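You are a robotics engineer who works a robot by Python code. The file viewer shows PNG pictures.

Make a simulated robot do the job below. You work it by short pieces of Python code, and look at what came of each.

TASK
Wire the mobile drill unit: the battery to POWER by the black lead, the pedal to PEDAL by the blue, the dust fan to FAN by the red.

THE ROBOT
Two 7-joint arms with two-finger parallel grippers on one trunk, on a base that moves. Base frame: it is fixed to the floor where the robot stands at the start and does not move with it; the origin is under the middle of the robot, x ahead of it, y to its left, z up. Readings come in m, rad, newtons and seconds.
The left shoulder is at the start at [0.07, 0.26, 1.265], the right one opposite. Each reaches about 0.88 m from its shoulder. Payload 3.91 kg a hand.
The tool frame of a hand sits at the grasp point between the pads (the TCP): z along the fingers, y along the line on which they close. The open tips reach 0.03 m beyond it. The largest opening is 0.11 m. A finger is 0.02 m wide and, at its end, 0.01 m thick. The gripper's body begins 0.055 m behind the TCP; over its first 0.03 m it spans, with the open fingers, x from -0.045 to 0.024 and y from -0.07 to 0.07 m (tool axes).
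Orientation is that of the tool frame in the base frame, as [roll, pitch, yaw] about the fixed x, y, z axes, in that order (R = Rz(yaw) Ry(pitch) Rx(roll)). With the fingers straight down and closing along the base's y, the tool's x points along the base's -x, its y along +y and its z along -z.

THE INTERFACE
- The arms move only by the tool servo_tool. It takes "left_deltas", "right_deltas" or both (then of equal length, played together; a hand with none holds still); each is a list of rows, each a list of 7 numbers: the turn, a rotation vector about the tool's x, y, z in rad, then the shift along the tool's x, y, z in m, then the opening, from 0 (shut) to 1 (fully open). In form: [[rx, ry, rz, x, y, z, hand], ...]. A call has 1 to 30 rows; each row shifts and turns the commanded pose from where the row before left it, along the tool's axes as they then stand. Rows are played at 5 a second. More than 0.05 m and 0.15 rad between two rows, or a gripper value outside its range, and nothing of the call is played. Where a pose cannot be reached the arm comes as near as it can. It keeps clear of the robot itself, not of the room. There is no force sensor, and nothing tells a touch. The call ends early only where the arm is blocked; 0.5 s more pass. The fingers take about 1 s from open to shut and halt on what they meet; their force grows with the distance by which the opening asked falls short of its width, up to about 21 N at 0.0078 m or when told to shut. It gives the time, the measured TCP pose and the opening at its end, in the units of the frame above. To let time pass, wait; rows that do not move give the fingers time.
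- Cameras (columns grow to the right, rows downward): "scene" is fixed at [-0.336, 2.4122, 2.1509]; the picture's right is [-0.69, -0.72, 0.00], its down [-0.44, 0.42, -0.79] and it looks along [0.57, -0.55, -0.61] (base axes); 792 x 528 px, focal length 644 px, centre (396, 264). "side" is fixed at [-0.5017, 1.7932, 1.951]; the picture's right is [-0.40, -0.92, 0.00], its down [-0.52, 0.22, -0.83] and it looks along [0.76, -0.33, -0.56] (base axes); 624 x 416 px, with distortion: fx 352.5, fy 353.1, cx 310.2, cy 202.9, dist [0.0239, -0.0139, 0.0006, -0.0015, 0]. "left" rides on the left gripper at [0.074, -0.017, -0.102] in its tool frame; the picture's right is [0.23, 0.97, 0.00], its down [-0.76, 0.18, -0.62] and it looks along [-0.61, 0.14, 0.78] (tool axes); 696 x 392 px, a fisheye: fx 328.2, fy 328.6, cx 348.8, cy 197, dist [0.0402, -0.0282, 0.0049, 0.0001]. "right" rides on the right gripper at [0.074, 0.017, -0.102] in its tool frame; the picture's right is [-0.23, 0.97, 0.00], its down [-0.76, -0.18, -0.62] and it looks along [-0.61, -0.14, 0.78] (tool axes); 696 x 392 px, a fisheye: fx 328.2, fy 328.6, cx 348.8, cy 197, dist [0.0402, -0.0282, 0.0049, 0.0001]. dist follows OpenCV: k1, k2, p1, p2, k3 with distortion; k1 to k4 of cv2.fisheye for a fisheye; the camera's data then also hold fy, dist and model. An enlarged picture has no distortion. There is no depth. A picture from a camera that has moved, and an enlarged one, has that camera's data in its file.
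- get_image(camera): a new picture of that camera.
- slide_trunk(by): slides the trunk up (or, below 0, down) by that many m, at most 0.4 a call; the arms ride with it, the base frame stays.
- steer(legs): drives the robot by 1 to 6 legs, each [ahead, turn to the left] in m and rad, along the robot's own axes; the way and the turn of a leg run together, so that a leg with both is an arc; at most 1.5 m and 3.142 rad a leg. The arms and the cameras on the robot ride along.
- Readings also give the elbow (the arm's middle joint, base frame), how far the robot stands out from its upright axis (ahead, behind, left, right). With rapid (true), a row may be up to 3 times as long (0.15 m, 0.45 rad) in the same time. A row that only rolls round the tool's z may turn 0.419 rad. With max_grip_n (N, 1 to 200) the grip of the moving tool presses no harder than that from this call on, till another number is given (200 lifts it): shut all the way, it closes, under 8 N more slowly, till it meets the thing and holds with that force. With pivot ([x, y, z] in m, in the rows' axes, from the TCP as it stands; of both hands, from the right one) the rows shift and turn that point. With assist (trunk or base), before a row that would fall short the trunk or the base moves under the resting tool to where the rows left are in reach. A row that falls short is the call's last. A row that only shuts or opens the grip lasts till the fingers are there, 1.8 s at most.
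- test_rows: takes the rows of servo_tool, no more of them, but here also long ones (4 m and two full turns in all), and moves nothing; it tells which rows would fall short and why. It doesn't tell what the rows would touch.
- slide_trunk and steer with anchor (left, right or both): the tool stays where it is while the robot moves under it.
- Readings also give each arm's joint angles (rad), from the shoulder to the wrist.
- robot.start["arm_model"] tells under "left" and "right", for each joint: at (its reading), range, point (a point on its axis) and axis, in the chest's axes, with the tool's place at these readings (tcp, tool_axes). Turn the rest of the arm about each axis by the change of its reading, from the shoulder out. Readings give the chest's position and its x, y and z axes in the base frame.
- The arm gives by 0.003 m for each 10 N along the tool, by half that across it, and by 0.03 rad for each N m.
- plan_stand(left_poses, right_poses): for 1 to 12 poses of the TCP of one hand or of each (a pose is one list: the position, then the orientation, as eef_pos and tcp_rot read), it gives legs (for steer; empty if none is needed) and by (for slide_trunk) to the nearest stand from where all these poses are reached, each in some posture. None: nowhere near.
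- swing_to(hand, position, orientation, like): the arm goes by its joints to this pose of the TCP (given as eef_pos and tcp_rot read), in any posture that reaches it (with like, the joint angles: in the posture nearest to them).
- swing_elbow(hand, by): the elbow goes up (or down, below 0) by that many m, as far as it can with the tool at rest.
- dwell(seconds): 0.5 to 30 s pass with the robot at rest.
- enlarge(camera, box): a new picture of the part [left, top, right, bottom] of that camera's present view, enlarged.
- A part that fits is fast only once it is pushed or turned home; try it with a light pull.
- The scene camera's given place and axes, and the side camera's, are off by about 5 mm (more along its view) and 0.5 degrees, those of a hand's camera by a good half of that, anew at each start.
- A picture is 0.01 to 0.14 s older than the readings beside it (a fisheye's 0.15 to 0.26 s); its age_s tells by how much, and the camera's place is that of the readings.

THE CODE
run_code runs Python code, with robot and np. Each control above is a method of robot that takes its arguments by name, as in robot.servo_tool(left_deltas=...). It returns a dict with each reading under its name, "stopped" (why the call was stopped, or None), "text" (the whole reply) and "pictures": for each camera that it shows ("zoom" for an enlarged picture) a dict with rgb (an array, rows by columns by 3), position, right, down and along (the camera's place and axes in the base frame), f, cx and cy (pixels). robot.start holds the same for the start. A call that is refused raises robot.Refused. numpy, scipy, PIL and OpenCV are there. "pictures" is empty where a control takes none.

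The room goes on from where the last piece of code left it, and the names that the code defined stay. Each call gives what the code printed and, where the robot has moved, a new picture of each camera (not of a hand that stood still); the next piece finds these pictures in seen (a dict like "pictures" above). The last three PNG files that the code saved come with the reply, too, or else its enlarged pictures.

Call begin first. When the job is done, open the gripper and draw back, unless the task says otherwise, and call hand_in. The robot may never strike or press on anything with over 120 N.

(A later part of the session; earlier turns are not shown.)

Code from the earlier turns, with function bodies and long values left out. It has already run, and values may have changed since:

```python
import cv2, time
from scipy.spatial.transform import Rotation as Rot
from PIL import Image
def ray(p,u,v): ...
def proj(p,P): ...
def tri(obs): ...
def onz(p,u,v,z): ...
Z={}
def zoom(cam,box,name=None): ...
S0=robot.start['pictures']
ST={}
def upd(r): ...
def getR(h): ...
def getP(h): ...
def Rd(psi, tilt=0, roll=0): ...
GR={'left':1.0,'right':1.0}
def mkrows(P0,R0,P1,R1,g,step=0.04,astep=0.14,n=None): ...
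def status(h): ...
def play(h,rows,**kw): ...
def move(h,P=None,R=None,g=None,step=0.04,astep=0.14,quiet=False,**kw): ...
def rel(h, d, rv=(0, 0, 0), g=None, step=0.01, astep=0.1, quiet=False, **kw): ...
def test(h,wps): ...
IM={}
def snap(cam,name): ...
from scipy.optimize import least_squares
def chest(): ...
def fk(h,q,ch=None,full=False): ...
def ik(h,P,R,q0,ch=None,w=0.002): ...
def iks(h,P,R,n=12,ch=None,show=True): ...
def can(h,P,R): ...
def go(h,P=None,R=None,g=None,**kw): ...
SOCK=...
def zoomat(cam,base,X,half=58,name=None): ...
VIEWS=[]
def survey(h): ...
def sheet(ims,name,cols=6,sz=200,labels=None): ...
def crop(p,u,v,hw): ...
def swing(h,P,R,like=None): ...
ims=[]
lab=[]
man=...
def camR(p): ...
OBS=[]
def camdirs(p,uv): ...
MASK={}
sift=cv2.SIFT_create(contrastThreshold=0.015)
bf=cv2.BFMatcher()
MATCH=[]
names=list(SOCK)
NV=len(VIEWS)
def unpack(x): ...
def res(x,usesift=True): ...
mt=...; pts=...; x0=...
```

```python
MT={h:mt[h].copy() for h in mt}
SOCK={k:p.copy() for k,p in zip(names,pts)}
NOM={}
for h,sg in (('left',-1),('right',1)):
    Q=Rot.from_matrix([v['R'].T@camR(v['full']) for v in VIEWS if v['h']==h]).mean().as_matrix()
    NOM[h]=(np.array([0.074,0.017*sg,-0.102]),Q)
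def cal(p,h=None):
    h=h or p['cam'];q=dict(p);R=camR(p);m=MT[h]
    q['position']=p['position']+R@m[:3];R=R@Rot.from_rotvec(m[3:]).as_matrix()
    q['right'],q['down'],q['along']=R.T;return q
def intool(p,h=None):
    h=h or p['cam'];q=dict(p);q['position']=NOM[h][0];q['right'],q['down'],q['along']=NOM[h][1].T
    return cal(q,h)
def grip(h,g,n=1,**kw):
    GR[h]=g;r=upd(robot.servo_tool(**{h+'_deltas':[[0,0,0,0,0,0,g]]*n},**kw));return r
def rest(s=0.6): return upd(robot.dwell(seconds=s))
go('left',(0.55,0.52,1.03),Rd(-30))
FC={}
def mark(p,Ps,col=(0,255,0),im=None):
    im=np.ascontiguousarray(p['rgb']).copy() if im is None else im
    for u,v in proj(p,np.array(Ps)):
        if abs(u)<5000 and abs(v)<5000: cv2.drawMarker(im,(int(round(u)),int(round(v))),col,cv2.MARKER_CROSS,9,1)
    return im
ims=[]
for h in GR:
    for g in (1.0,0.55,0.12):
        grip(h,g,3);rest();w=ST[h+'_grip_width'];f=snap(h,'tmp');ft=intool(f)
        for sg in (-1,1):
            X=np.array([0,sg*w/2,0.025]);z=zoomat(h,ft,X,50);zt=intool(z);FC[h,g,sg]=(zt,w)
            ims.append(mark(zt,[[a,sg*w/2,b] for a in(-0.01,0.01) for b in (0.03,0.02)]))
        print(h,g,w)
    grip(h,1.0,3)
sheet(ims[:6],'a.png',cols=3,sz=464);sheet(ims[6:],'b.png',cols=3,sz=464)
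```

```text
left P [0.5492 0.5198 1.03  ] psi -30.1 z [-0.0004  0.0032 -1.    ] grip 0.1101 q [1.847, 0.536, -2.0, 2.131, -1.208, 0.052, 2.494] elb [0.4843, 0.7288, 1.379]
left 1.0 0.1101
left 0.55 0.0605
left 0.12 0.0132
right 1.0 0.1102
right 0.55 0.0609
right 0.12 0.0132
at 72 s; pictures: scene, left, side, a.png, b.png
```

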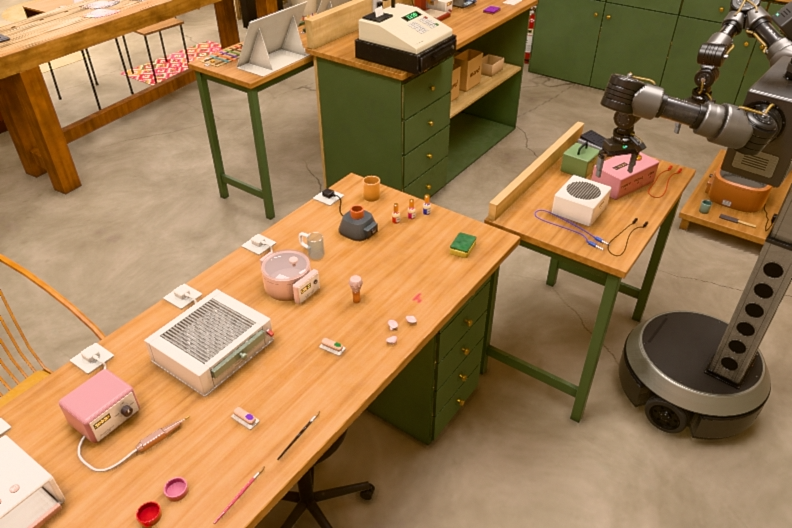

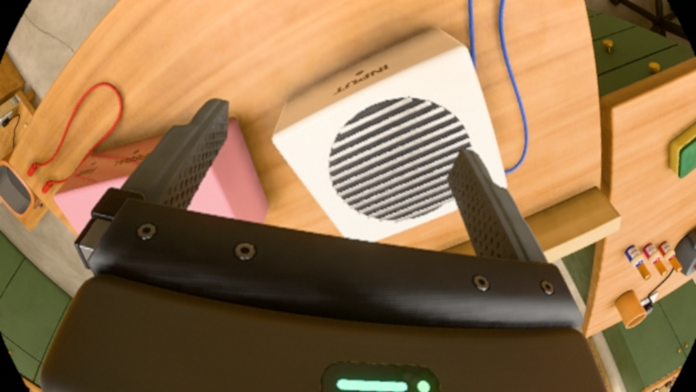

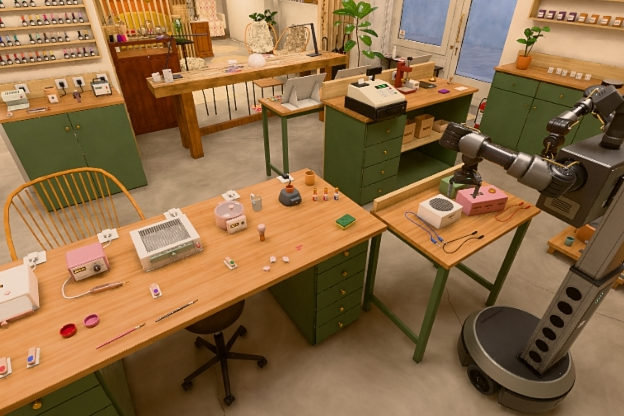

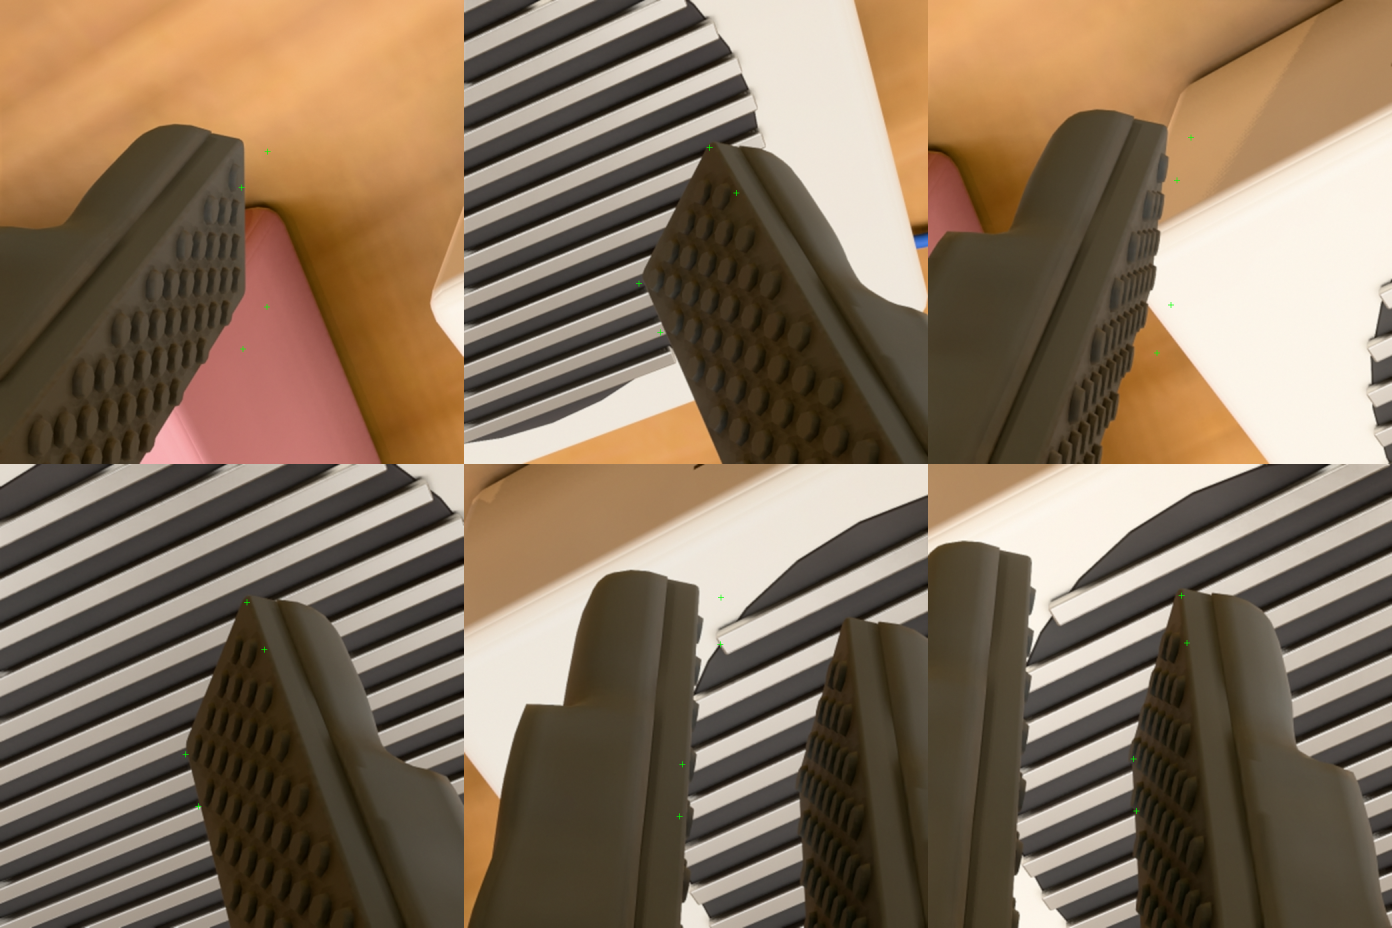

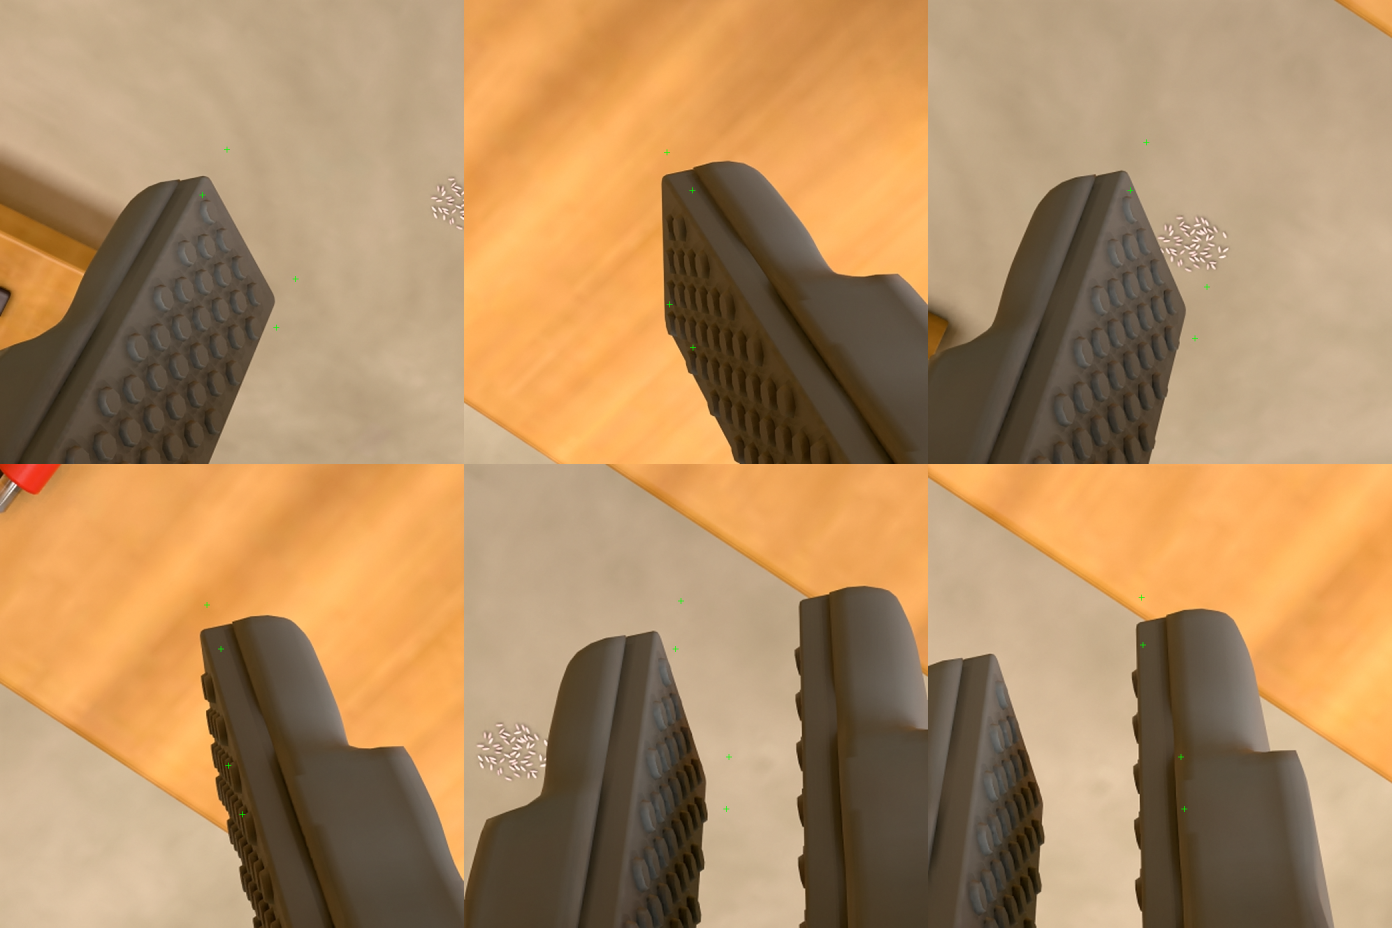

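```python
fo={'left':[(0,1,243,140),(0,-1,244,294),(1,1,717,141),(1,-1,642,275),(2,1,1166,124),(3,1,252,596),(3,-1,187,747),(4,1,698,585),(5,1,1185,589),(5,-1,1133,750)],
'right':[(0,1,207,176),(0,-1,275,300),(1,1,663,176),(1,-1,666,329),(2,1,1126,170),(2,-1,1186,312),(3,1,201,631),(4,1,657,631),(4,-1,706,783),(5,1,1137,623)]}
FO=[]
for h in fo:
    for t,sx,x,y in fo[h]:
        g=(1.0,0.55,0.12)[t//2];sg=(-1,1)[t%2];z,w=FC[h,g,sg]
        u=(x%464+.5)*1.5-.5;v=(y%464+.5)*1.5-.5
        d=np.array([(u-z['cx'])/z['f'],(v-z['cy'])/z['f'],1]);FO.append((h,sx,sg,w,d/np.linalg.norm(d)))
def res2(x,us=True):
    r=[res(x[:30+6*NV],us)];a,zt,dy=x[-9:-6];off={'left':x[-6:-3],'right':x[-3:]}
    mt={'left':x[0:6],'right':x[6:12]}
    r.append([(a-0.01)/0.001,(zt-0.03)/0.0007,(dy-0.0007)/0.0007]);r.append(x[-6:]/0.0004)
    for h,sx,sg,w,d in FO:
        c=NOM[h][0]+off[h]+NOM[h][1]@mt[h][:3];R=NOM[h][1]@Rot.from_rotvec(mt[h][3:]).as_matrix()
        v=R.T@(np.array([sx*a,sg*(w/2+dy),zt])-c);r.append((v/np.linalg.norm(v)-d)/0.001)
    return np.concatenate(r)
xx=np.r_[x0,0.01,0.03,0.0007,np.zeros(6)]
for us in (False,True):
    s=least_squares(lambda x:res2(x,us),xx,x_scale=0.001,max_nfev=25)
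    mt,pts,nz,cams=unpack(s.x[:30+6*NV]);cov=np.sqrt(np.diag(np.linalg.inv(s.jac.T@s.jac)))
    print('cost',s.cost,len(s.fun));print(mt);print(cov[:12]);print(dict(zip(names,pts)));print(nz.std(0));print(s.x[-9:])
    print(np.linalg.norm(s.fun[-60:].reshape(-1,3),axis=1).round(1))
print((nz*1000).round(1))
```

```text
cost 117.15546593436085 303
{'left': array([-0.0002,  0.0015, -0.0022, -0.0037,  0.0064,  0.006 ]), 'right': array([ 0.0042, -0.0037, -0.0086, -0.0107,  0.    ,  0.0003])}
[0.0006 0.0007 0.0007 0.0029 0.0023 0.0011 0.0006 0.0008 0.0007 0.0031
 0.0027 0.0012]
{'INPUT': array([0.5603, 0.5278, 0.8614]), 'POWER': array([0.5678, 0.3515, 0.862 ]), 'PEDAL': array([0.5575, 0.2776, 0.8622]), 'FAN': array([0.5467, 0.2038, 0.8624]), 'OUT': array([0.749 , 0.2897, 0.8602]), 'LINK': array([0.7739, 0.1444, 0.8642])}
[0.0008 0.0015 0.0007 0.001  0.0007 0.0011]
[ 0.0099  0.0298  0.0011 -0.0012  0.0003 -0.0004  0.0005  0.0004  0.0005]
[0.8 1.2 1.6 2.  0.5 1.4 1.1 0.5 1.9 1.4 0.5 2.  0.3 3.  1.7 0.4 0.8 1.
 0.3 0.7]
cost 1280.392205109324 3592
{'left': array([-0.0006,  0.0025, -0.002 ,  0.0011,  0.0099,  0.007 ]), 'right': array([ 0.0032, -0.0018, -0.0079, -0.0013,  0.0061,  0.0001])}
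[0.0004 0.0005 0.0006 0.0012 0.0012 0.0008 0.0004 0.0005 0.0006 0.0011
 0.0012 0.0008]
{'INPUT': array([0.56  , 0.5284, 0.8622]), 'POWER': array([0.5677, 0.3521, 0.8616]), 'PEDAL': array([0.5575, 0.2781, 0.8614]), 'FAN': array([0.5473, 0.2039, 0.8611]), 'OUT': array([0.7473, 0.2908, 0.8629]), 'LINK': array([0.7743, 0.1461, 0.863 ])}
[0.001  0.0016 0.0009 0.0023 0.0022 0.0037]
[ 0.0099  0.0298  0.0011 -0.0011  0.0002 -0.0003  0.0012  0.0005  0.0003]
[0.9 1.  1.8 1.9 0.7 1.4 1.1 0.9 2.  1.2 0.5 1.2 0.4 3.  1.3 0.4 1.2 0.1
 0.2 0.7]
[[ 1.   0.7  1.2 -6.3 -0.6 -0.7]
 [-0.8  1.2  0.3 -2.2  1.1  0.8]
 [ 0.7 -0.5 -1.1  1.7  1.5  1. ]
 [ 1.7  0.3  0.2  1.3  0.3 -2. ]
 [-1.4  0.2  0.6 -1.6  2.6 -0.1]
 [-0.5 -0.6 -0.2  1.9  0.3 -0.5]
 [ 2.5 -2.  -1.4  1.6 -5.9 -6.1]
 [ 0.3  0.2  1.7 -1.8 -0.9 -0.4]
 [-1.   0.  -0.4  2.  -3.6  6. ]
 [ 0.3 -0.7 -0.1  1.1 -0.1 -0.1]
 [-0.5 -3.1 -0.2 -1.5  0.2  1. ]
 [ 0.   0.7  2.1  1.6 -0.8 -5.7]
 [ 0.1  4.4 -1.   2.1  0.4  1.8]
 [-0.7 -2.4 -1.  -0.1 -1.   1.7]
 [-0.6  0.7 -0.3  0.9  2.8 -4.1]
 [ 0.6 -0.7  0.  -2.3  1.5  0.5]
 [ 0.7 -0.8 -0.1 -2.5  1.8  0.7]
 [-0.9  2.5  0.3  0.1  2.1 -4.8]
 [-1.4 -0.2 -0.6  3.8 -3.3  9.9]]
at 72 s; pictures: none, as the robot has not moved
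```

```python
MT={h:mt[h].copy() for h in mt};SOCK={k:p.copy() for k,p in zip(names,pts)}
OFF={'left':s.x[-6:-3],'right':s.x[-3:]}
for h in GR: NOM[h]=(NOM[h][0]+OFF[h],NOM[h][1])
def vcal(i,p=None):
    q=dict(p or VIEWS[i]['full']);q['position']=cams[i][0];q['right'],q['down'],q['along']=cams[i][1].T;return q
def ortho(p,z,x0,x1,y0,y1,res=0.0005,grid=0.02):
    # up = +x, left = +y
    xs=np.arange(x1,x0,-res);ys=np.arange(y1,y0,-res);X,Y=np.meshgrid(xs,ys,indexing='ij')
    uv=proj(p,np.c_[X.ravel(),Y.ravel(),np.full(X.size,z)]).reshape(len(xs),len(ys),2).astype(np.float32)
    im=cv2.remap(np.ascontiguousarray(p['rgb']),uv[...,0],uv[...,1],cv2.INTER_CUBIC)
    if grid:
        for x in np.arange(np.ceil(x0/grid)*grid,x1,grid):
            r=int(round((x1-x)/res));cv2.putText(im,'%.2f'%x,(0,r),0,0.35,(0,0,255),1)
            for y in np.arange(np.ceil(y0/grid)*grid,y1,grid):
                c=int(round((y1-y)/res));cv2.drawMarker(im,(c,r),(0,0,255),cv2.MARKER_CROSS,3,1)
        for y in np.arange(np.ceil(y0/grid)*grid,y1,grid): cv2.putText(im,'%.2f'%y,(int(round((y1-y)/res))-12,10),0,0.35,(0,0,255),1)
    return im
for k in ('r1a','r1b'): Z[k]['cam']='right'
IM['R1']['cam']='right'
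print('drill back-left',tri([(cal(Z['r1a']),618,211),(vcal(3),566,82),(vcal(18),534,64)]))
print('drill back-right',tri([(cal(Z['r1a']),26,205),(vcal(3),264,98),(vcal(18),230,84),(vcal(9),586,142)]))
print('drill front-left',tri([(cal(Z['r1b']),653,272),(cal(IM['R2']),564,109)]))
print('drill front-right',tri([(cal(Z['r1b']),76,264),(cal(IM['R2']),337,116)]))
print('batt front-right',tri([(cal(Z['r1a']),309,347),(vcal(3),404,168),(vcal(18),368,157)]))
print('batt front-left',tri([(cal(Z['r1a']),556,296),(vcal(3),528,132),(vcal(18),499,123)]))
print('handle',tri([(cal(Z['r1a']),388,460),(vcal(3),443,222),(vcal(18),409,218)]))
print('pedal front-left',tri([(cal(Z['r1a']),222,364),(vcal(3),355,187),(vcal(18),326,177)]))
print('pedal front-right',tri([(vcal(3),270,198),(vcal(18),254,183)]))
a=ortho(vcal(6),0.905,0.52,0.90,0.08,0.66);Image.fromarray(a).save('a.png')
a=ortho(cal(Z['r1a']),0.905,0.62,0.86,0.10,0.38,res=0.0003);Image.fromarray(a).save('b.png')
a=ortho(cal(IM['R1']),0.905,0.52,0.90,0.08,0.66);Image.fromarray(a).save('c.png')
```

```text
drill back-left (array([0.697 , 0.3721, 0.9171]), [0.0017, 0.0018, 0.0003])
drill back-right (array([0.6677, 0.1499, 0.9132]), [0.0035, 0.0002, 0.0006, 0.0029])
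drill front-left (array([0.5768, 0.3896, 0.9135]), [0.0, 0.0])
drill front-right (array([0.5471, 0.1662, 0.9124]), [0.0003, 0.0003])
batt front-right (array([0.7564, 0.238 , 0.9057]), [0.0024, 0.0017, 0.0017])
batt front-left (array([0.7424, 0.3459, 0.9061]), [0.0017, 0.0013, 0.0006])
handle (array([0.8096, 0.2642, 0.9237]), [0.0039, 0.0026, 0.0015])
pedal front-left (array([0.7758, 0.1912, 0.8912]), [0.0013, 0.0007, 0.001])
pedal front-right (array([0.7766, 0.1064, 0.8807]), [0.0, 0.0])
at 72 s; pictures: a.png, b.png, c.png
```

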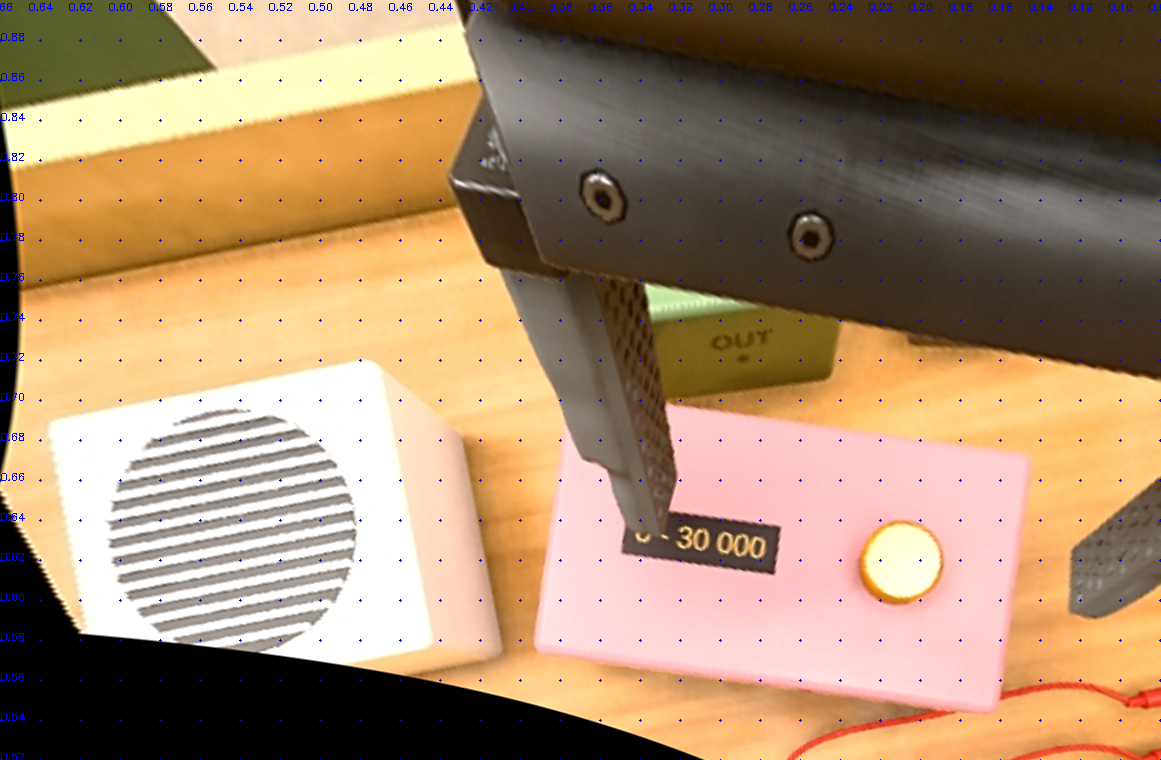

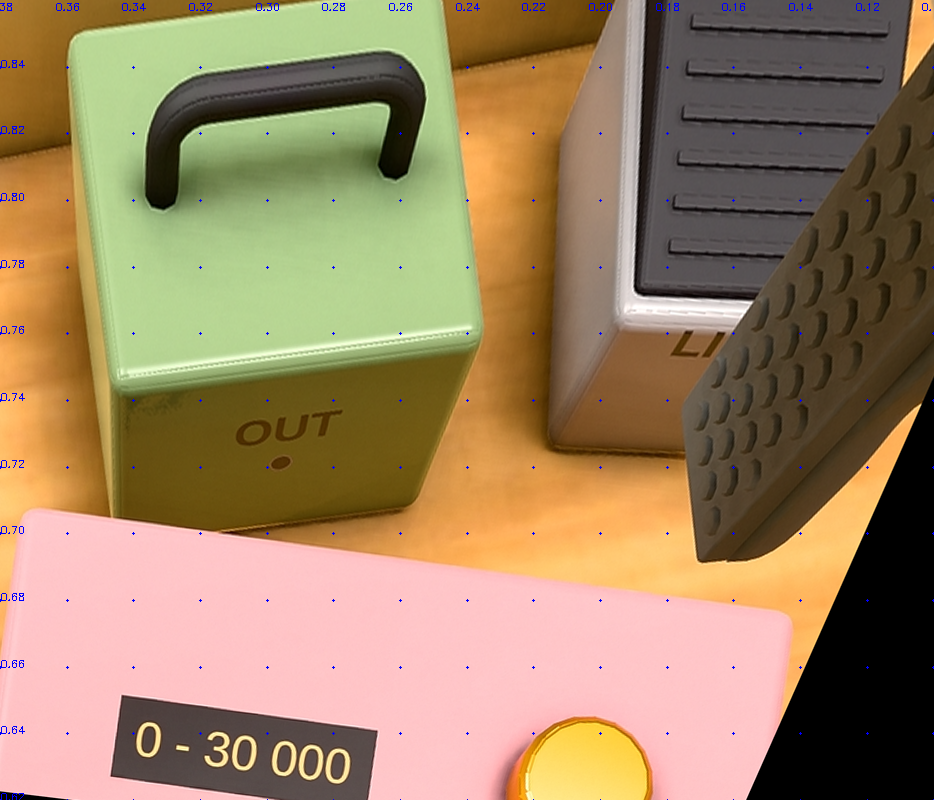

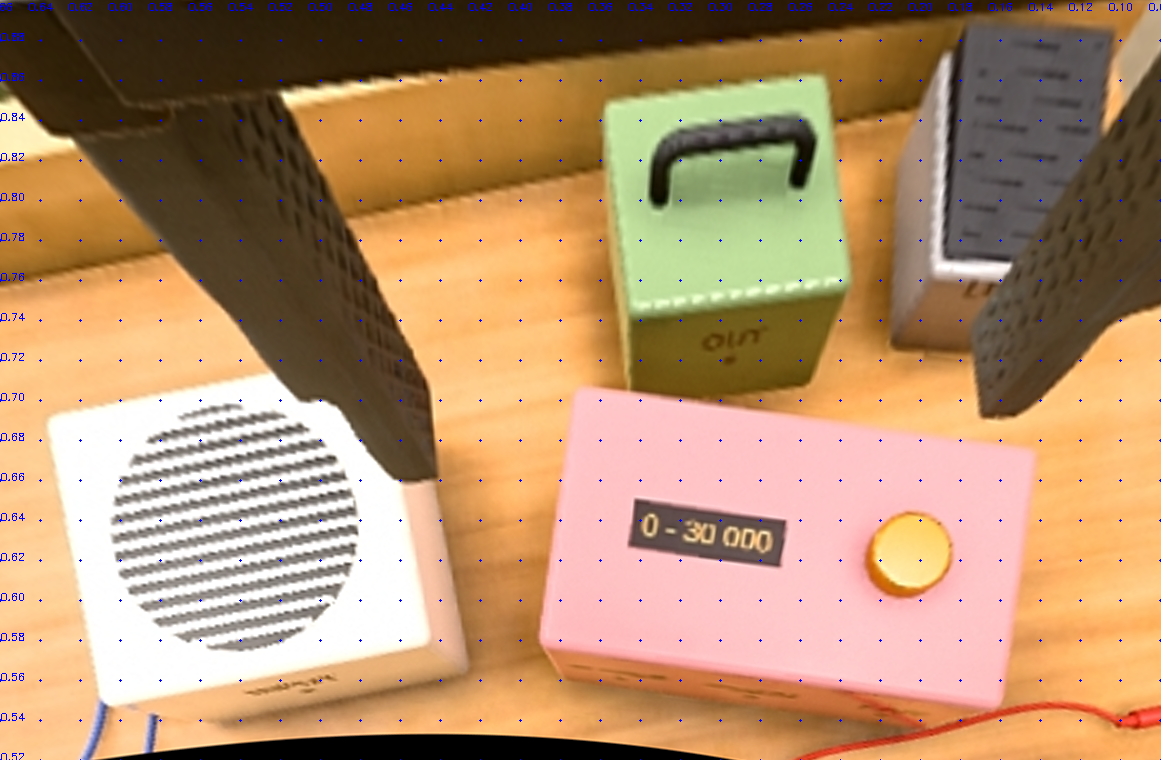

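```python
PSI={'POWER':-7.8,'PEDAL':-7.8,'FAN':-7.8,'OUT':7.75,'LINK':-2.7,'INPUT':11.}
def look(h,X,half=50,name=None,still=True):
    if still: rest(0.5)
    f=cal(snap(h,'tmp'));z=zoomat(h,f,X,half)
    if z is None: print('not in view',proj(f,X));return None
    z=cal(z);z['P']=getP(h);z['R']=getR(h)
    if name: Z[name]=z
    return z
Z['l0']['cam']='left';l0=cal(Z['l0'])
for n,uv in {'Btip':(98,272),'Brear':(165,276),'Atip':(100,209),'Arear':(170,213)}.items(): print(n,onz(l0,*uv,0.831))
go('left',(0.46,0.47,0.93),Rd(-40));look('left',(0.44,0.462,0.831),55,'k1')
go('left',(0.455,0.50,0.92),Rd(-125));look('left',(0.44,0.462,0.831),55,'k2')
go('left',(0.445,0.48,0.90),Rd(-85));look('left',(0.44,0.462,0.831),60,'k3')
```

```text
Btip [0.4556 0.4453 0.831 ]
Brear [0.4487 0.4866 0.831 ]
Atip [0.4185 0.4391 0.831 ]
Arear [0.4114 0.4798 0.831 ]
left P [0.459  0.4693 0.9284] psi -40.2 z [-0.0017 -0.002  -1.    ] grip 0.1102 q [1.588, 0.368, -2.086, 2.302, -1.166, -0.316, 2.625] elb [0.5206, 0.6743, 1.288]
left P [0.455  0.5009 0.923 ] psi -124.9 z [ 0.0052  0.0012 -1.    ] grip 0.1102 q [1.557, 0.463, -2.117, 2.3, -1.152, -0.372, 1.047] elb [0.5045, 0.7067, 1.2837]
left P [0.4456 0.4785 0.9001] psi -85.3 z [ 0.0023  0.0042 -1.    ] grip 0.1102 q [1.475, 0.386, -2.122, 2.255, -1.155, -0.431, 1.777] elb [0.5116, 0.6829, 1.2602]
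at 79 s; pictures: scene, left, side, 201_zoom.png, 206_zoom.png, 211_zoom.png
```

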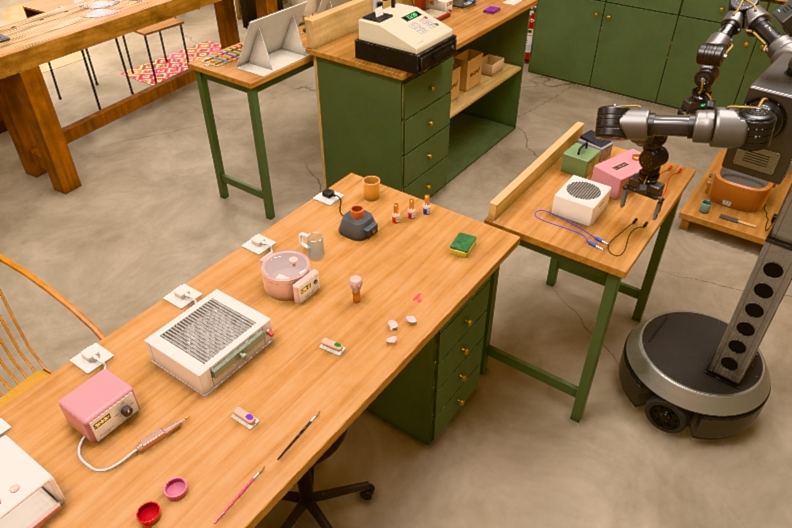

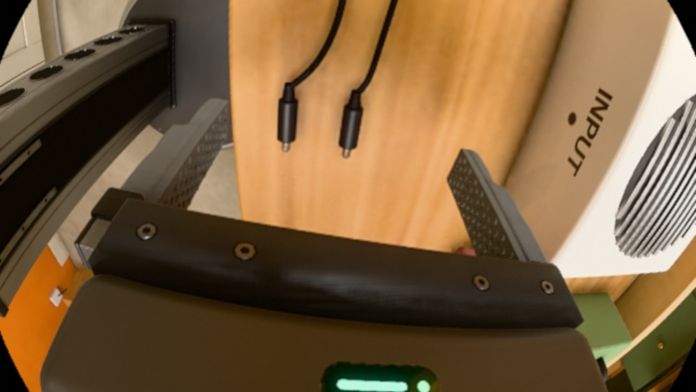

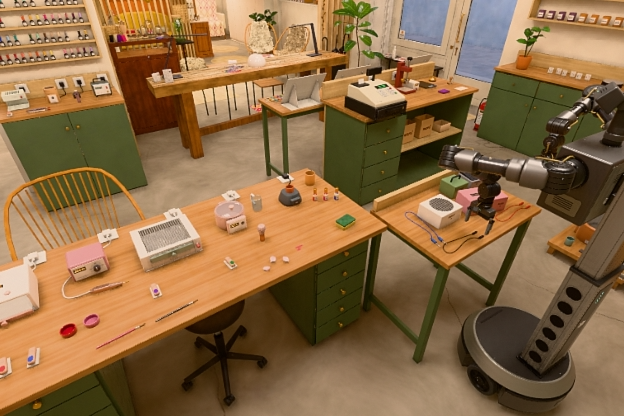

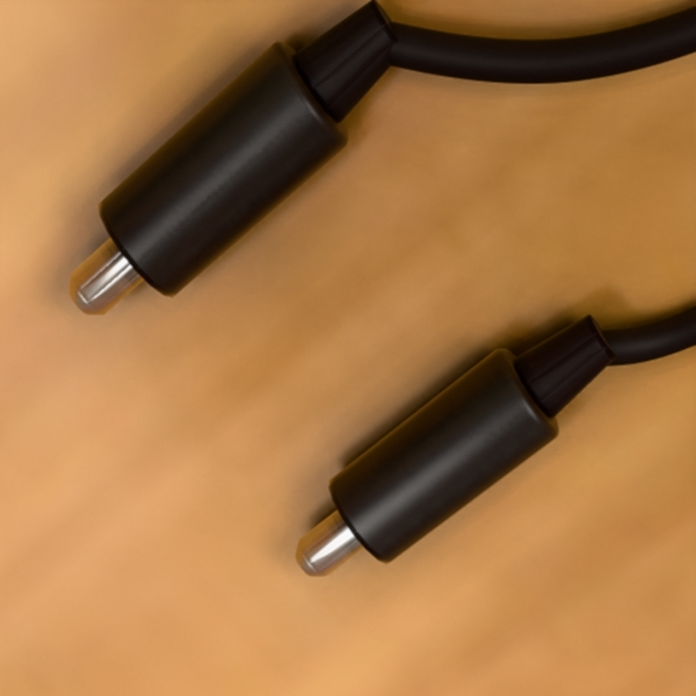

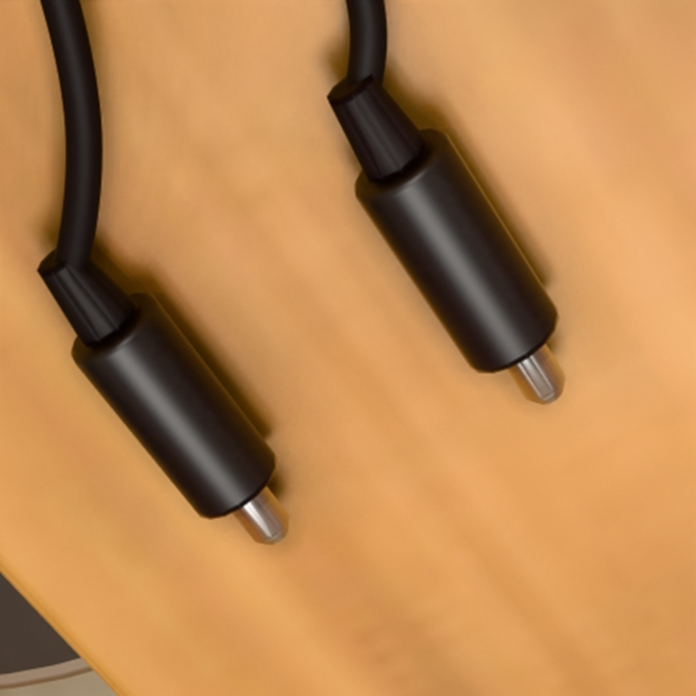

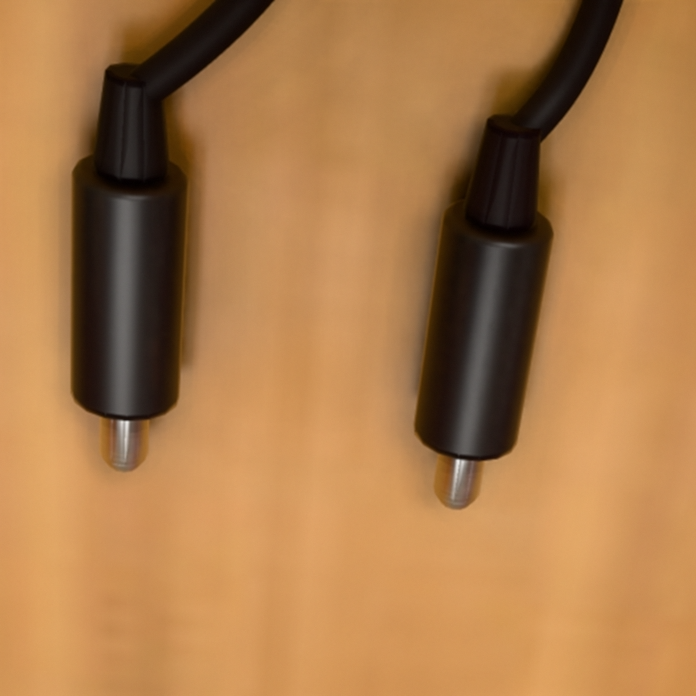

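```python
k1,k2,k3=Z['k1'],Z['k2'],Z['k3']
Bf,e1=tri([(k1,361,521.5),(k2,514,341),(k3,466,435)]);Br,e2=tri([(k1,530,388.5),(k2,399.5,161.5),(k3,499,220)]);Bt,e3=tri([(k1,317,555),(k2,543,382),(k3,458,486)])
print(Bf,Br,Bt,e1,e2,e3,np.linalg.norm(Bf-Br),np.linalg.norm(Bf-Bt),np.degrees(np.arctan2(*(Bt-Br)[[1,0]])))
Af,e1=tri([(k1,137,251),(k2,237,487),(k3,125.5,396)]);Ar,e2=tri([(k1,314,90),(k2,112,324.5),(k3,129.5,174)]);At,e3=tri([(k1,96,289),(k2,267,522),(k3,125,448)])
print(Af,Ar,At,e1,e2,e3,np.linalg.norm(Af-Ar),np.linalg.norm(Af-At),np.degrees(np.arctan2(*(At-Ar)[[1,0]])))
z=Bf[2]
print('dia',np.linalg.norm(onz(k3,415,428,z)-onz(k3,517,442,z)),'pin',np.linalg.norm(onz(k3,434,483,z)-onz(k3,481,489,z)))
print(onz(k3,455,509,z),onz(k3,514,124,z))
print('INPUT in this view',proj(cal(IM['tmp']),SOCK['INPUT']))
```

```text
[0.4563 0.4519 0.8211] [0.4518 0.4778 0.8202] [0.4576 0.4446 0.8203] [0.0008, 0.0001, 0.0008] [0.0007, 0.0001, 0.0007] [0.0009, 0.0002, 0.0008] 0.026380077480642333 0.007424205775023544 -80.11496129496832
[0.4173 0.4448 0.8206] [0.4127 0.4709 0.8199] [0.4185 0.4382 0.8205] [0.0009, 0.0, 0.0009] [0.0008, 0.0001, 0.0009] [0.0009, 0.0002, 0.0008] 0.02654474304984726 0.006755747642558377 -79.94652230801861
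dia 0.012153998896740867 pin 0.005704618110552302
[0.4575 0.4424 0.8211] [0.4493 0.4891 0.8211]
INPUT in this view [[569.2808 123.556 ]]
at 79 s; pictures: none, as the robot has not moved
```

```python
TZ=0.8145
def CH(x,y,hd,z): return (np.array([x,y,z]),Rot.from_euler('z',hd,degrees=True).as_matrix())
def best(h,P,R,ch=None,q7=None):
    q0=np.array([1.6,0.2,-2.05,1.8,-1.1,0.,2.4 if h=='left' else -2.4])
    if q7 is not None: q0[6]=q7
    q,e,m=ik(h,np.array(P,float),R,q0,ch,w=0.001)
    return q,e,m
def rep(h,P,R,ch=None,q7=None):
    q,e,m=best(h,P,R,ch,q7);return ('%.2f'%m if e<0.0015 else 'X%.3f'%e)+str(q.round(1).tolist())
print(chest())
for ch in [CH(0.13,0.26,6,1.294),CH(0.13,0.26,6,1.20),CH(0.08,0.255,6,1.20),CH(0.03,0.25,6,1.20),CH(0.13,0.26,16,1.20),CH(0.13,0.26,-4,1.20)]:
    print(ch[0],np.degrees(np.arctan2(ch[1][1,0],ch[1][0,0])))
    print(' pick',rep('left',(0.454,0.467,0.846),Rd(-80),ch))
    print(' OUT',rep('left',(0.725,0.287,0.887),Rd(7.75),ch))
    print(' POWER',rep('left',(0.54,0.355,0.887),Rd(-7.8),ch))
    print(' obs',rep('right',(0.68,0.095,1.0),Rd(85,17),ch,1.8))
```

```text
(array([0.1296, 0.2607, 1.3097]), array([[ 0.9943, -0.1065,  0.0002],
       [ 0.1065,  0.9943, -0.0001],
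       [-0.0002,  0.0001,  1.    ]]))
[0.13  0.26  1.294] 6.000000000000001
 pick 0.35[1.4, 0.4, -2.1, 2.1, -1.1, -0.5, 1.8]
 OUT 0.03[1.4, -0.4, -2.1, 0.5, -1.2, 0.4, 2.6]
 POWER 0.00[1.4, 0.1, -1.9, 1.8, -1.3, -0.2, 3.0]
 obs 0.44[1.7, 0.7, -1.9, 1.8, -1.0, 0.1, 1.3]
[0.13 0.26 1.2 ] 6.000000000000001
 pick 0.17[1.7, 0.3, -2.2, 2.3, -1.1, -0.3, 2.0]
 OUT 0.12[1.6, -0.3, -2.0, 0.8, -1.3, 0.3, 2.7]
 POWER X0.016[1.5, 0.2, -1.7, 1.9, -1.5, -0.1, 3.0]
 obs 0.41[1.9, 0.7, -1.9, 1.9, -1.1, 0.3, 1.4]
[0.08  0.255 1.2  ] 6.000000000000001
 pick 0.34[1.7, 0.4, -2.1, 2.2, -1.1, -0.2, 1.8]
 OUT X0.005[1.7, -0.4, -2.6, 0.7, -0.8, 0.8, 3.0]
 POWER 0.00[1.7, 0.1, -2.0, 1.8, -1.2, 0.1, 3.0]
 obs 0.41[1.9, 0.6, -2.0, 1.6, -1.1, 0.4, 1.3]
[0.03 0.25 1.2 ] 6.000000000000001
 pick 0.37[1.7, 0.4, -2.1, 2.0, -1.1, -0.1, 1.6]
 OUT X0.030[1.6, -0.4, -2.6, 0.4, -0.8, 0.8, 2.8]
 POWER 0.18[1.7, 0.1, -2.0, 1.6, -1.2, 0.1, 2.8]
 obs 0.40[1.9, 0.5, -2.0, 1.4, -1.1, 0.5, 1.1]
[0.13 0.26 1.2 ] 15.999999999999996
 pick 0.33[1.7, 0.2, -2.1, 2.2, -1.1, -0.2, 1.8]
 OUT X0.029[1.6, -0.4, -1.9, 0.7, -1.2, 0.3, 2.6]
 POWER 0.00[1.7, -0.1, -1.9, 1.8, -1.2, 0.0, 3.0]
 obs 0.34[2.0, 1.0, -1.9, 2.0, -1.1, 0.2, 1.5]
[0.13 0.26 1.2 ] -4.0
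 pick 0.02[1.7, 0.5, -2.2, 2.5, -1.1, -0.4, 2.1]
 OUT 0.06[1.6, 0.0, -1.9, 1.2, -1.3, 0.2, 2.9]
 POWER X0.037[1.5, 0.4, -1.6, 2.0, -1.5, -0.1, 3.0]
 obs 0.44[1.9, 0.4, -1.9, 1.7, -1.0, 0.4, 1.3]
at 79 s; pictures: none, as the robot has not moved
```

```python
go('left',(0.45,0.47,1.0),Rd(-80))
go('right',(0.62,0.0,1.15),Rd(-140))
go('right',(0.62,0.0,1.18),Rd(-275))
r=upd(robot.slide_trunk(by=-0.09));status('left');status('right');print(chest()[0])
test('left',[((0.454,0.467,0.846),Rd(-80)),((0.47,0.46,0.98),Rd(-80)),((0.60,0.40,0.99),Rd(-20)),((0.72,0.287,0.99),Rd(7.75)),((0.72,0.287,0.891),Rd(7.75)),((0.74,0.29,0.891),Rd(7.75))])
test('left',[((0.454,0.467,0.846),Rd(-80)),((0.47,0.46,0.98),Rd(-80)),((0.60,0.40,0.99),Rd(-20)),((0.72,0.287,0.99),Rd(7.75,0,-8)),((0.72,0.287,0.891),Rd(7.75,0,-8)),((0.74,0.29,0.891),Rd(7.75,0,-8))])
```

```text
left P [0.4488 0.4723 0.9983] psi -79.9 z [ 0.003  -0.0076 -1.    ] grip 0.1102 q [1.751, 0.379, -2.007, 2.456, -1.199, -0.176, 2.077] elb [0.5155, 0.6764, 1.3504]
right P [0.621  0.0015 1.1517] psi -139.9 z [-0.      0.0047 -1.    ] grip 0.1098 q [2.227, 0.744, -2.133, 2.084, -1.258, 0.365, -0.901] elb [0.4977, -0.2017, 1.4677]
right P [ 0.6174 -0.0001  1.1798] psi 84.8 z [ 0.001  -0.0071 -1.    ] grip 0.1098 q [2.309, 0.728, -2.157, 2.073, -1.269, 0.435, 1.449] elb [0.4852, -0.1955, 1.4935]
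left P [0.4498 0.4703 0.9086] psi -79.9 z [ 0.0049 -0.0072 -1.    ] grip 0.1102 q [1.747, 0.379, -2.009, 2.452, -1.197, -0.182, 2.073] elb [0.5176, 0.6767, 1.2626]
right P [ 0.6169 -0.0002  1.0905] psi 85.2 z [ 0.0012 -0.0051 -1.    ] grip 0.1098 q [2.313, 0.724, -2.166, 2.075, -1.26, 0.435, 1.445] elb [0.4841, -0.1986, 1.4028]
[0.1291 0.2603 1.2127]
every row is in reach
every row is in reach
at 89 s; pictures: scene, right, left, side
```

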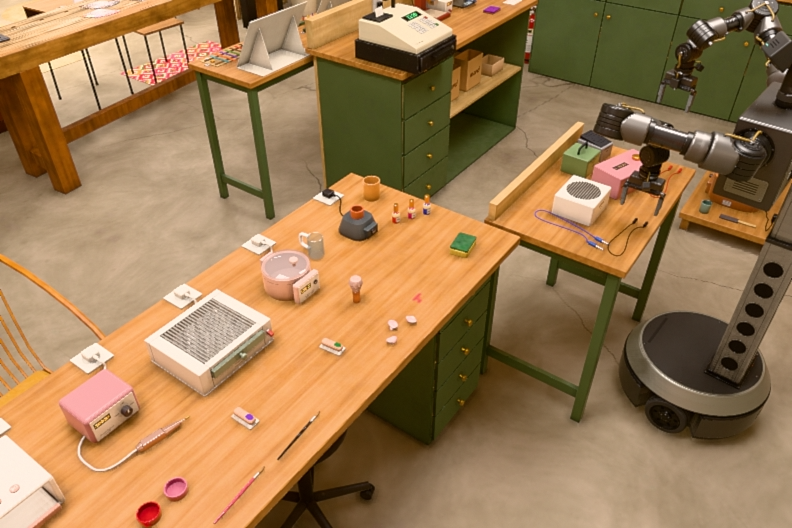

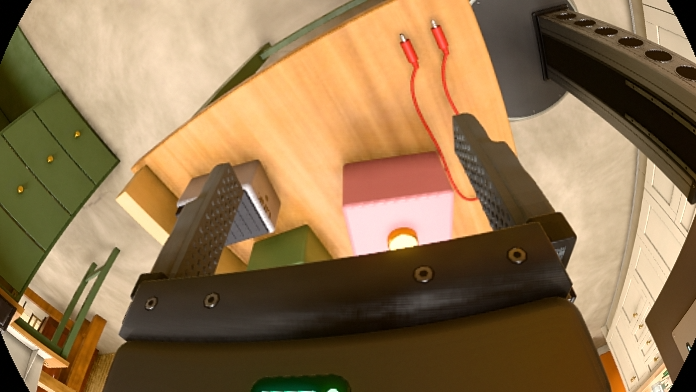

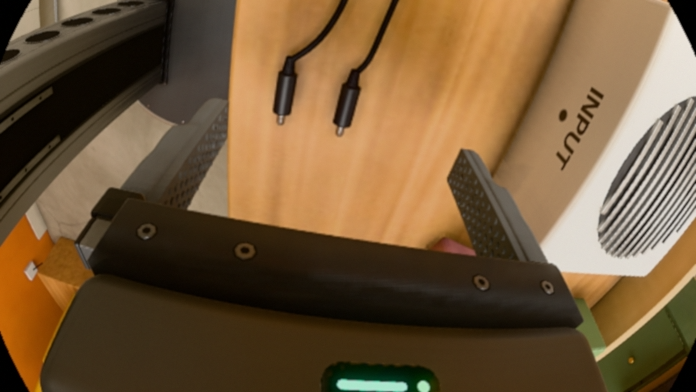

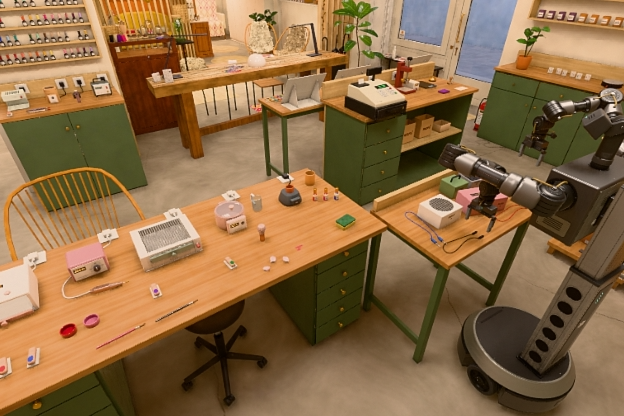

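```python
def lookpose(h,C,T,uv=(345,140),roll=0,psi0=None):
    C=np.array(C,float);T=np.array(T,float);d=T-C;d/=np.linalg.norm(d)
    pt=intool(S0[h],h);_,dt=ray(pt,*uv)
    az=np.degrees(np.arctan2(d[1],d[0]))
    s=least_squares(lambda a:Rd(a[0],a[1],roll)@dt-d,[az if psi0 is None else psi0,10.])
    R=Rd(s.x[0],s.x[1],roll);return C-R@pt['position'],R,s.x
for C in [(0.50,0.08,1.02),(0.53,0.06,1.03),(0.50,0.12,1.0)]:
    P,R,a=lookpose('right',C,(0.454,0.467,0.82));print(P,a,can('right',P,R)['text'])
```

```text
[0.4902 0.2085 0.9779] [104.1942  34.6217] every row is in reach
[0.5117 0.1877 0.9885] [107.9748  34.8958] every row is in reach
[0.4885 0.2483 0.9578] [104.9702  34.5737] every row is in reach
at 89 s; pictures: scene, side
```

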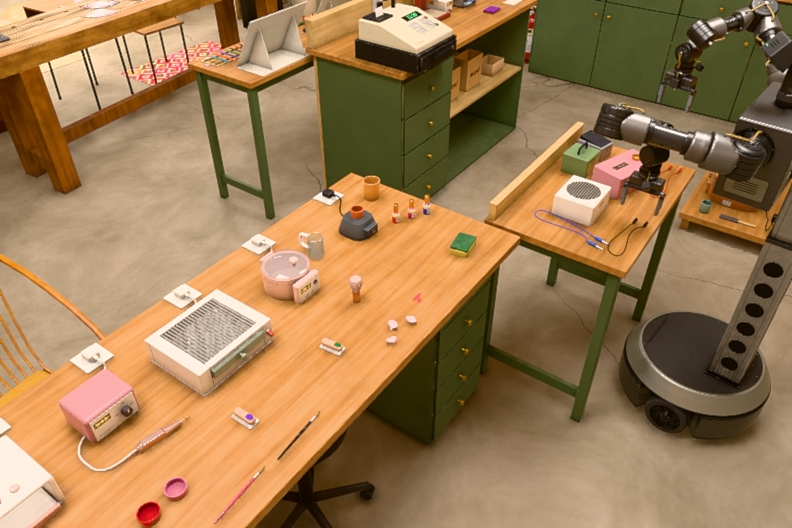

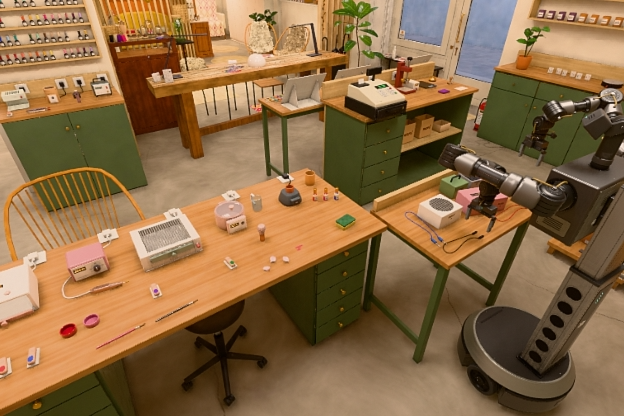

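```python
P,R,a=lookpose('right',(0.50,0.08,1.02),(0.454,0.467,0.82))
go('right',P+[0,-0.03,0.04],R);go('right',P,R)
def dirv(psi): return np.array([np.cos(np.radians(psi)),np.sin(np.radians(psi)),0])
G=Bf-dirv(-80)*0.0155;G[2]=TZ+0.0015+0.0298;print(G)
grip('left',0.27,3)
go('left',G+[0,0,0.012],Rd(-80),step=0.02)
a=look('left',Bf-dirv(-80)*0.013,55,'g1');b=look('right',Bf,50,'g2')
```

```text
right P [0.493  0.1789 1.0172] psi 104.5 z [-0.1347  0.5518 -0.823 ] grip 0.1098 q [1.913, 0.747, -1.953, 2.449, -0.682, 0.065, 1.553] elb [0.5326, -0.1965, 1.3004]
right P [0.4909 0.2071 0.979 ] psi 104.3 z [-0.14    0.5496 -0.8236] grip 0.1098 q [1.801, 0.637, -1.981, 2.402, -0.648, -0.059, 1.534] elb [0.5637, -0.1575, 1.2709]
[0.4536 0.4671 0.8458]
left P [0.4513 0.4669 0.859 ] psi -79.9 z [-0.0017  0.0007 -1.    ] grip 0.0297 q [1.613, 0.358, -2.054, 2.349, -1.197, -0.291, 1.995] elb [0.5241, 0.6711, 1.2148]
at 96 s; pictures: scene, right, left, side, 236_zoom.png, 239_zoom.png
```

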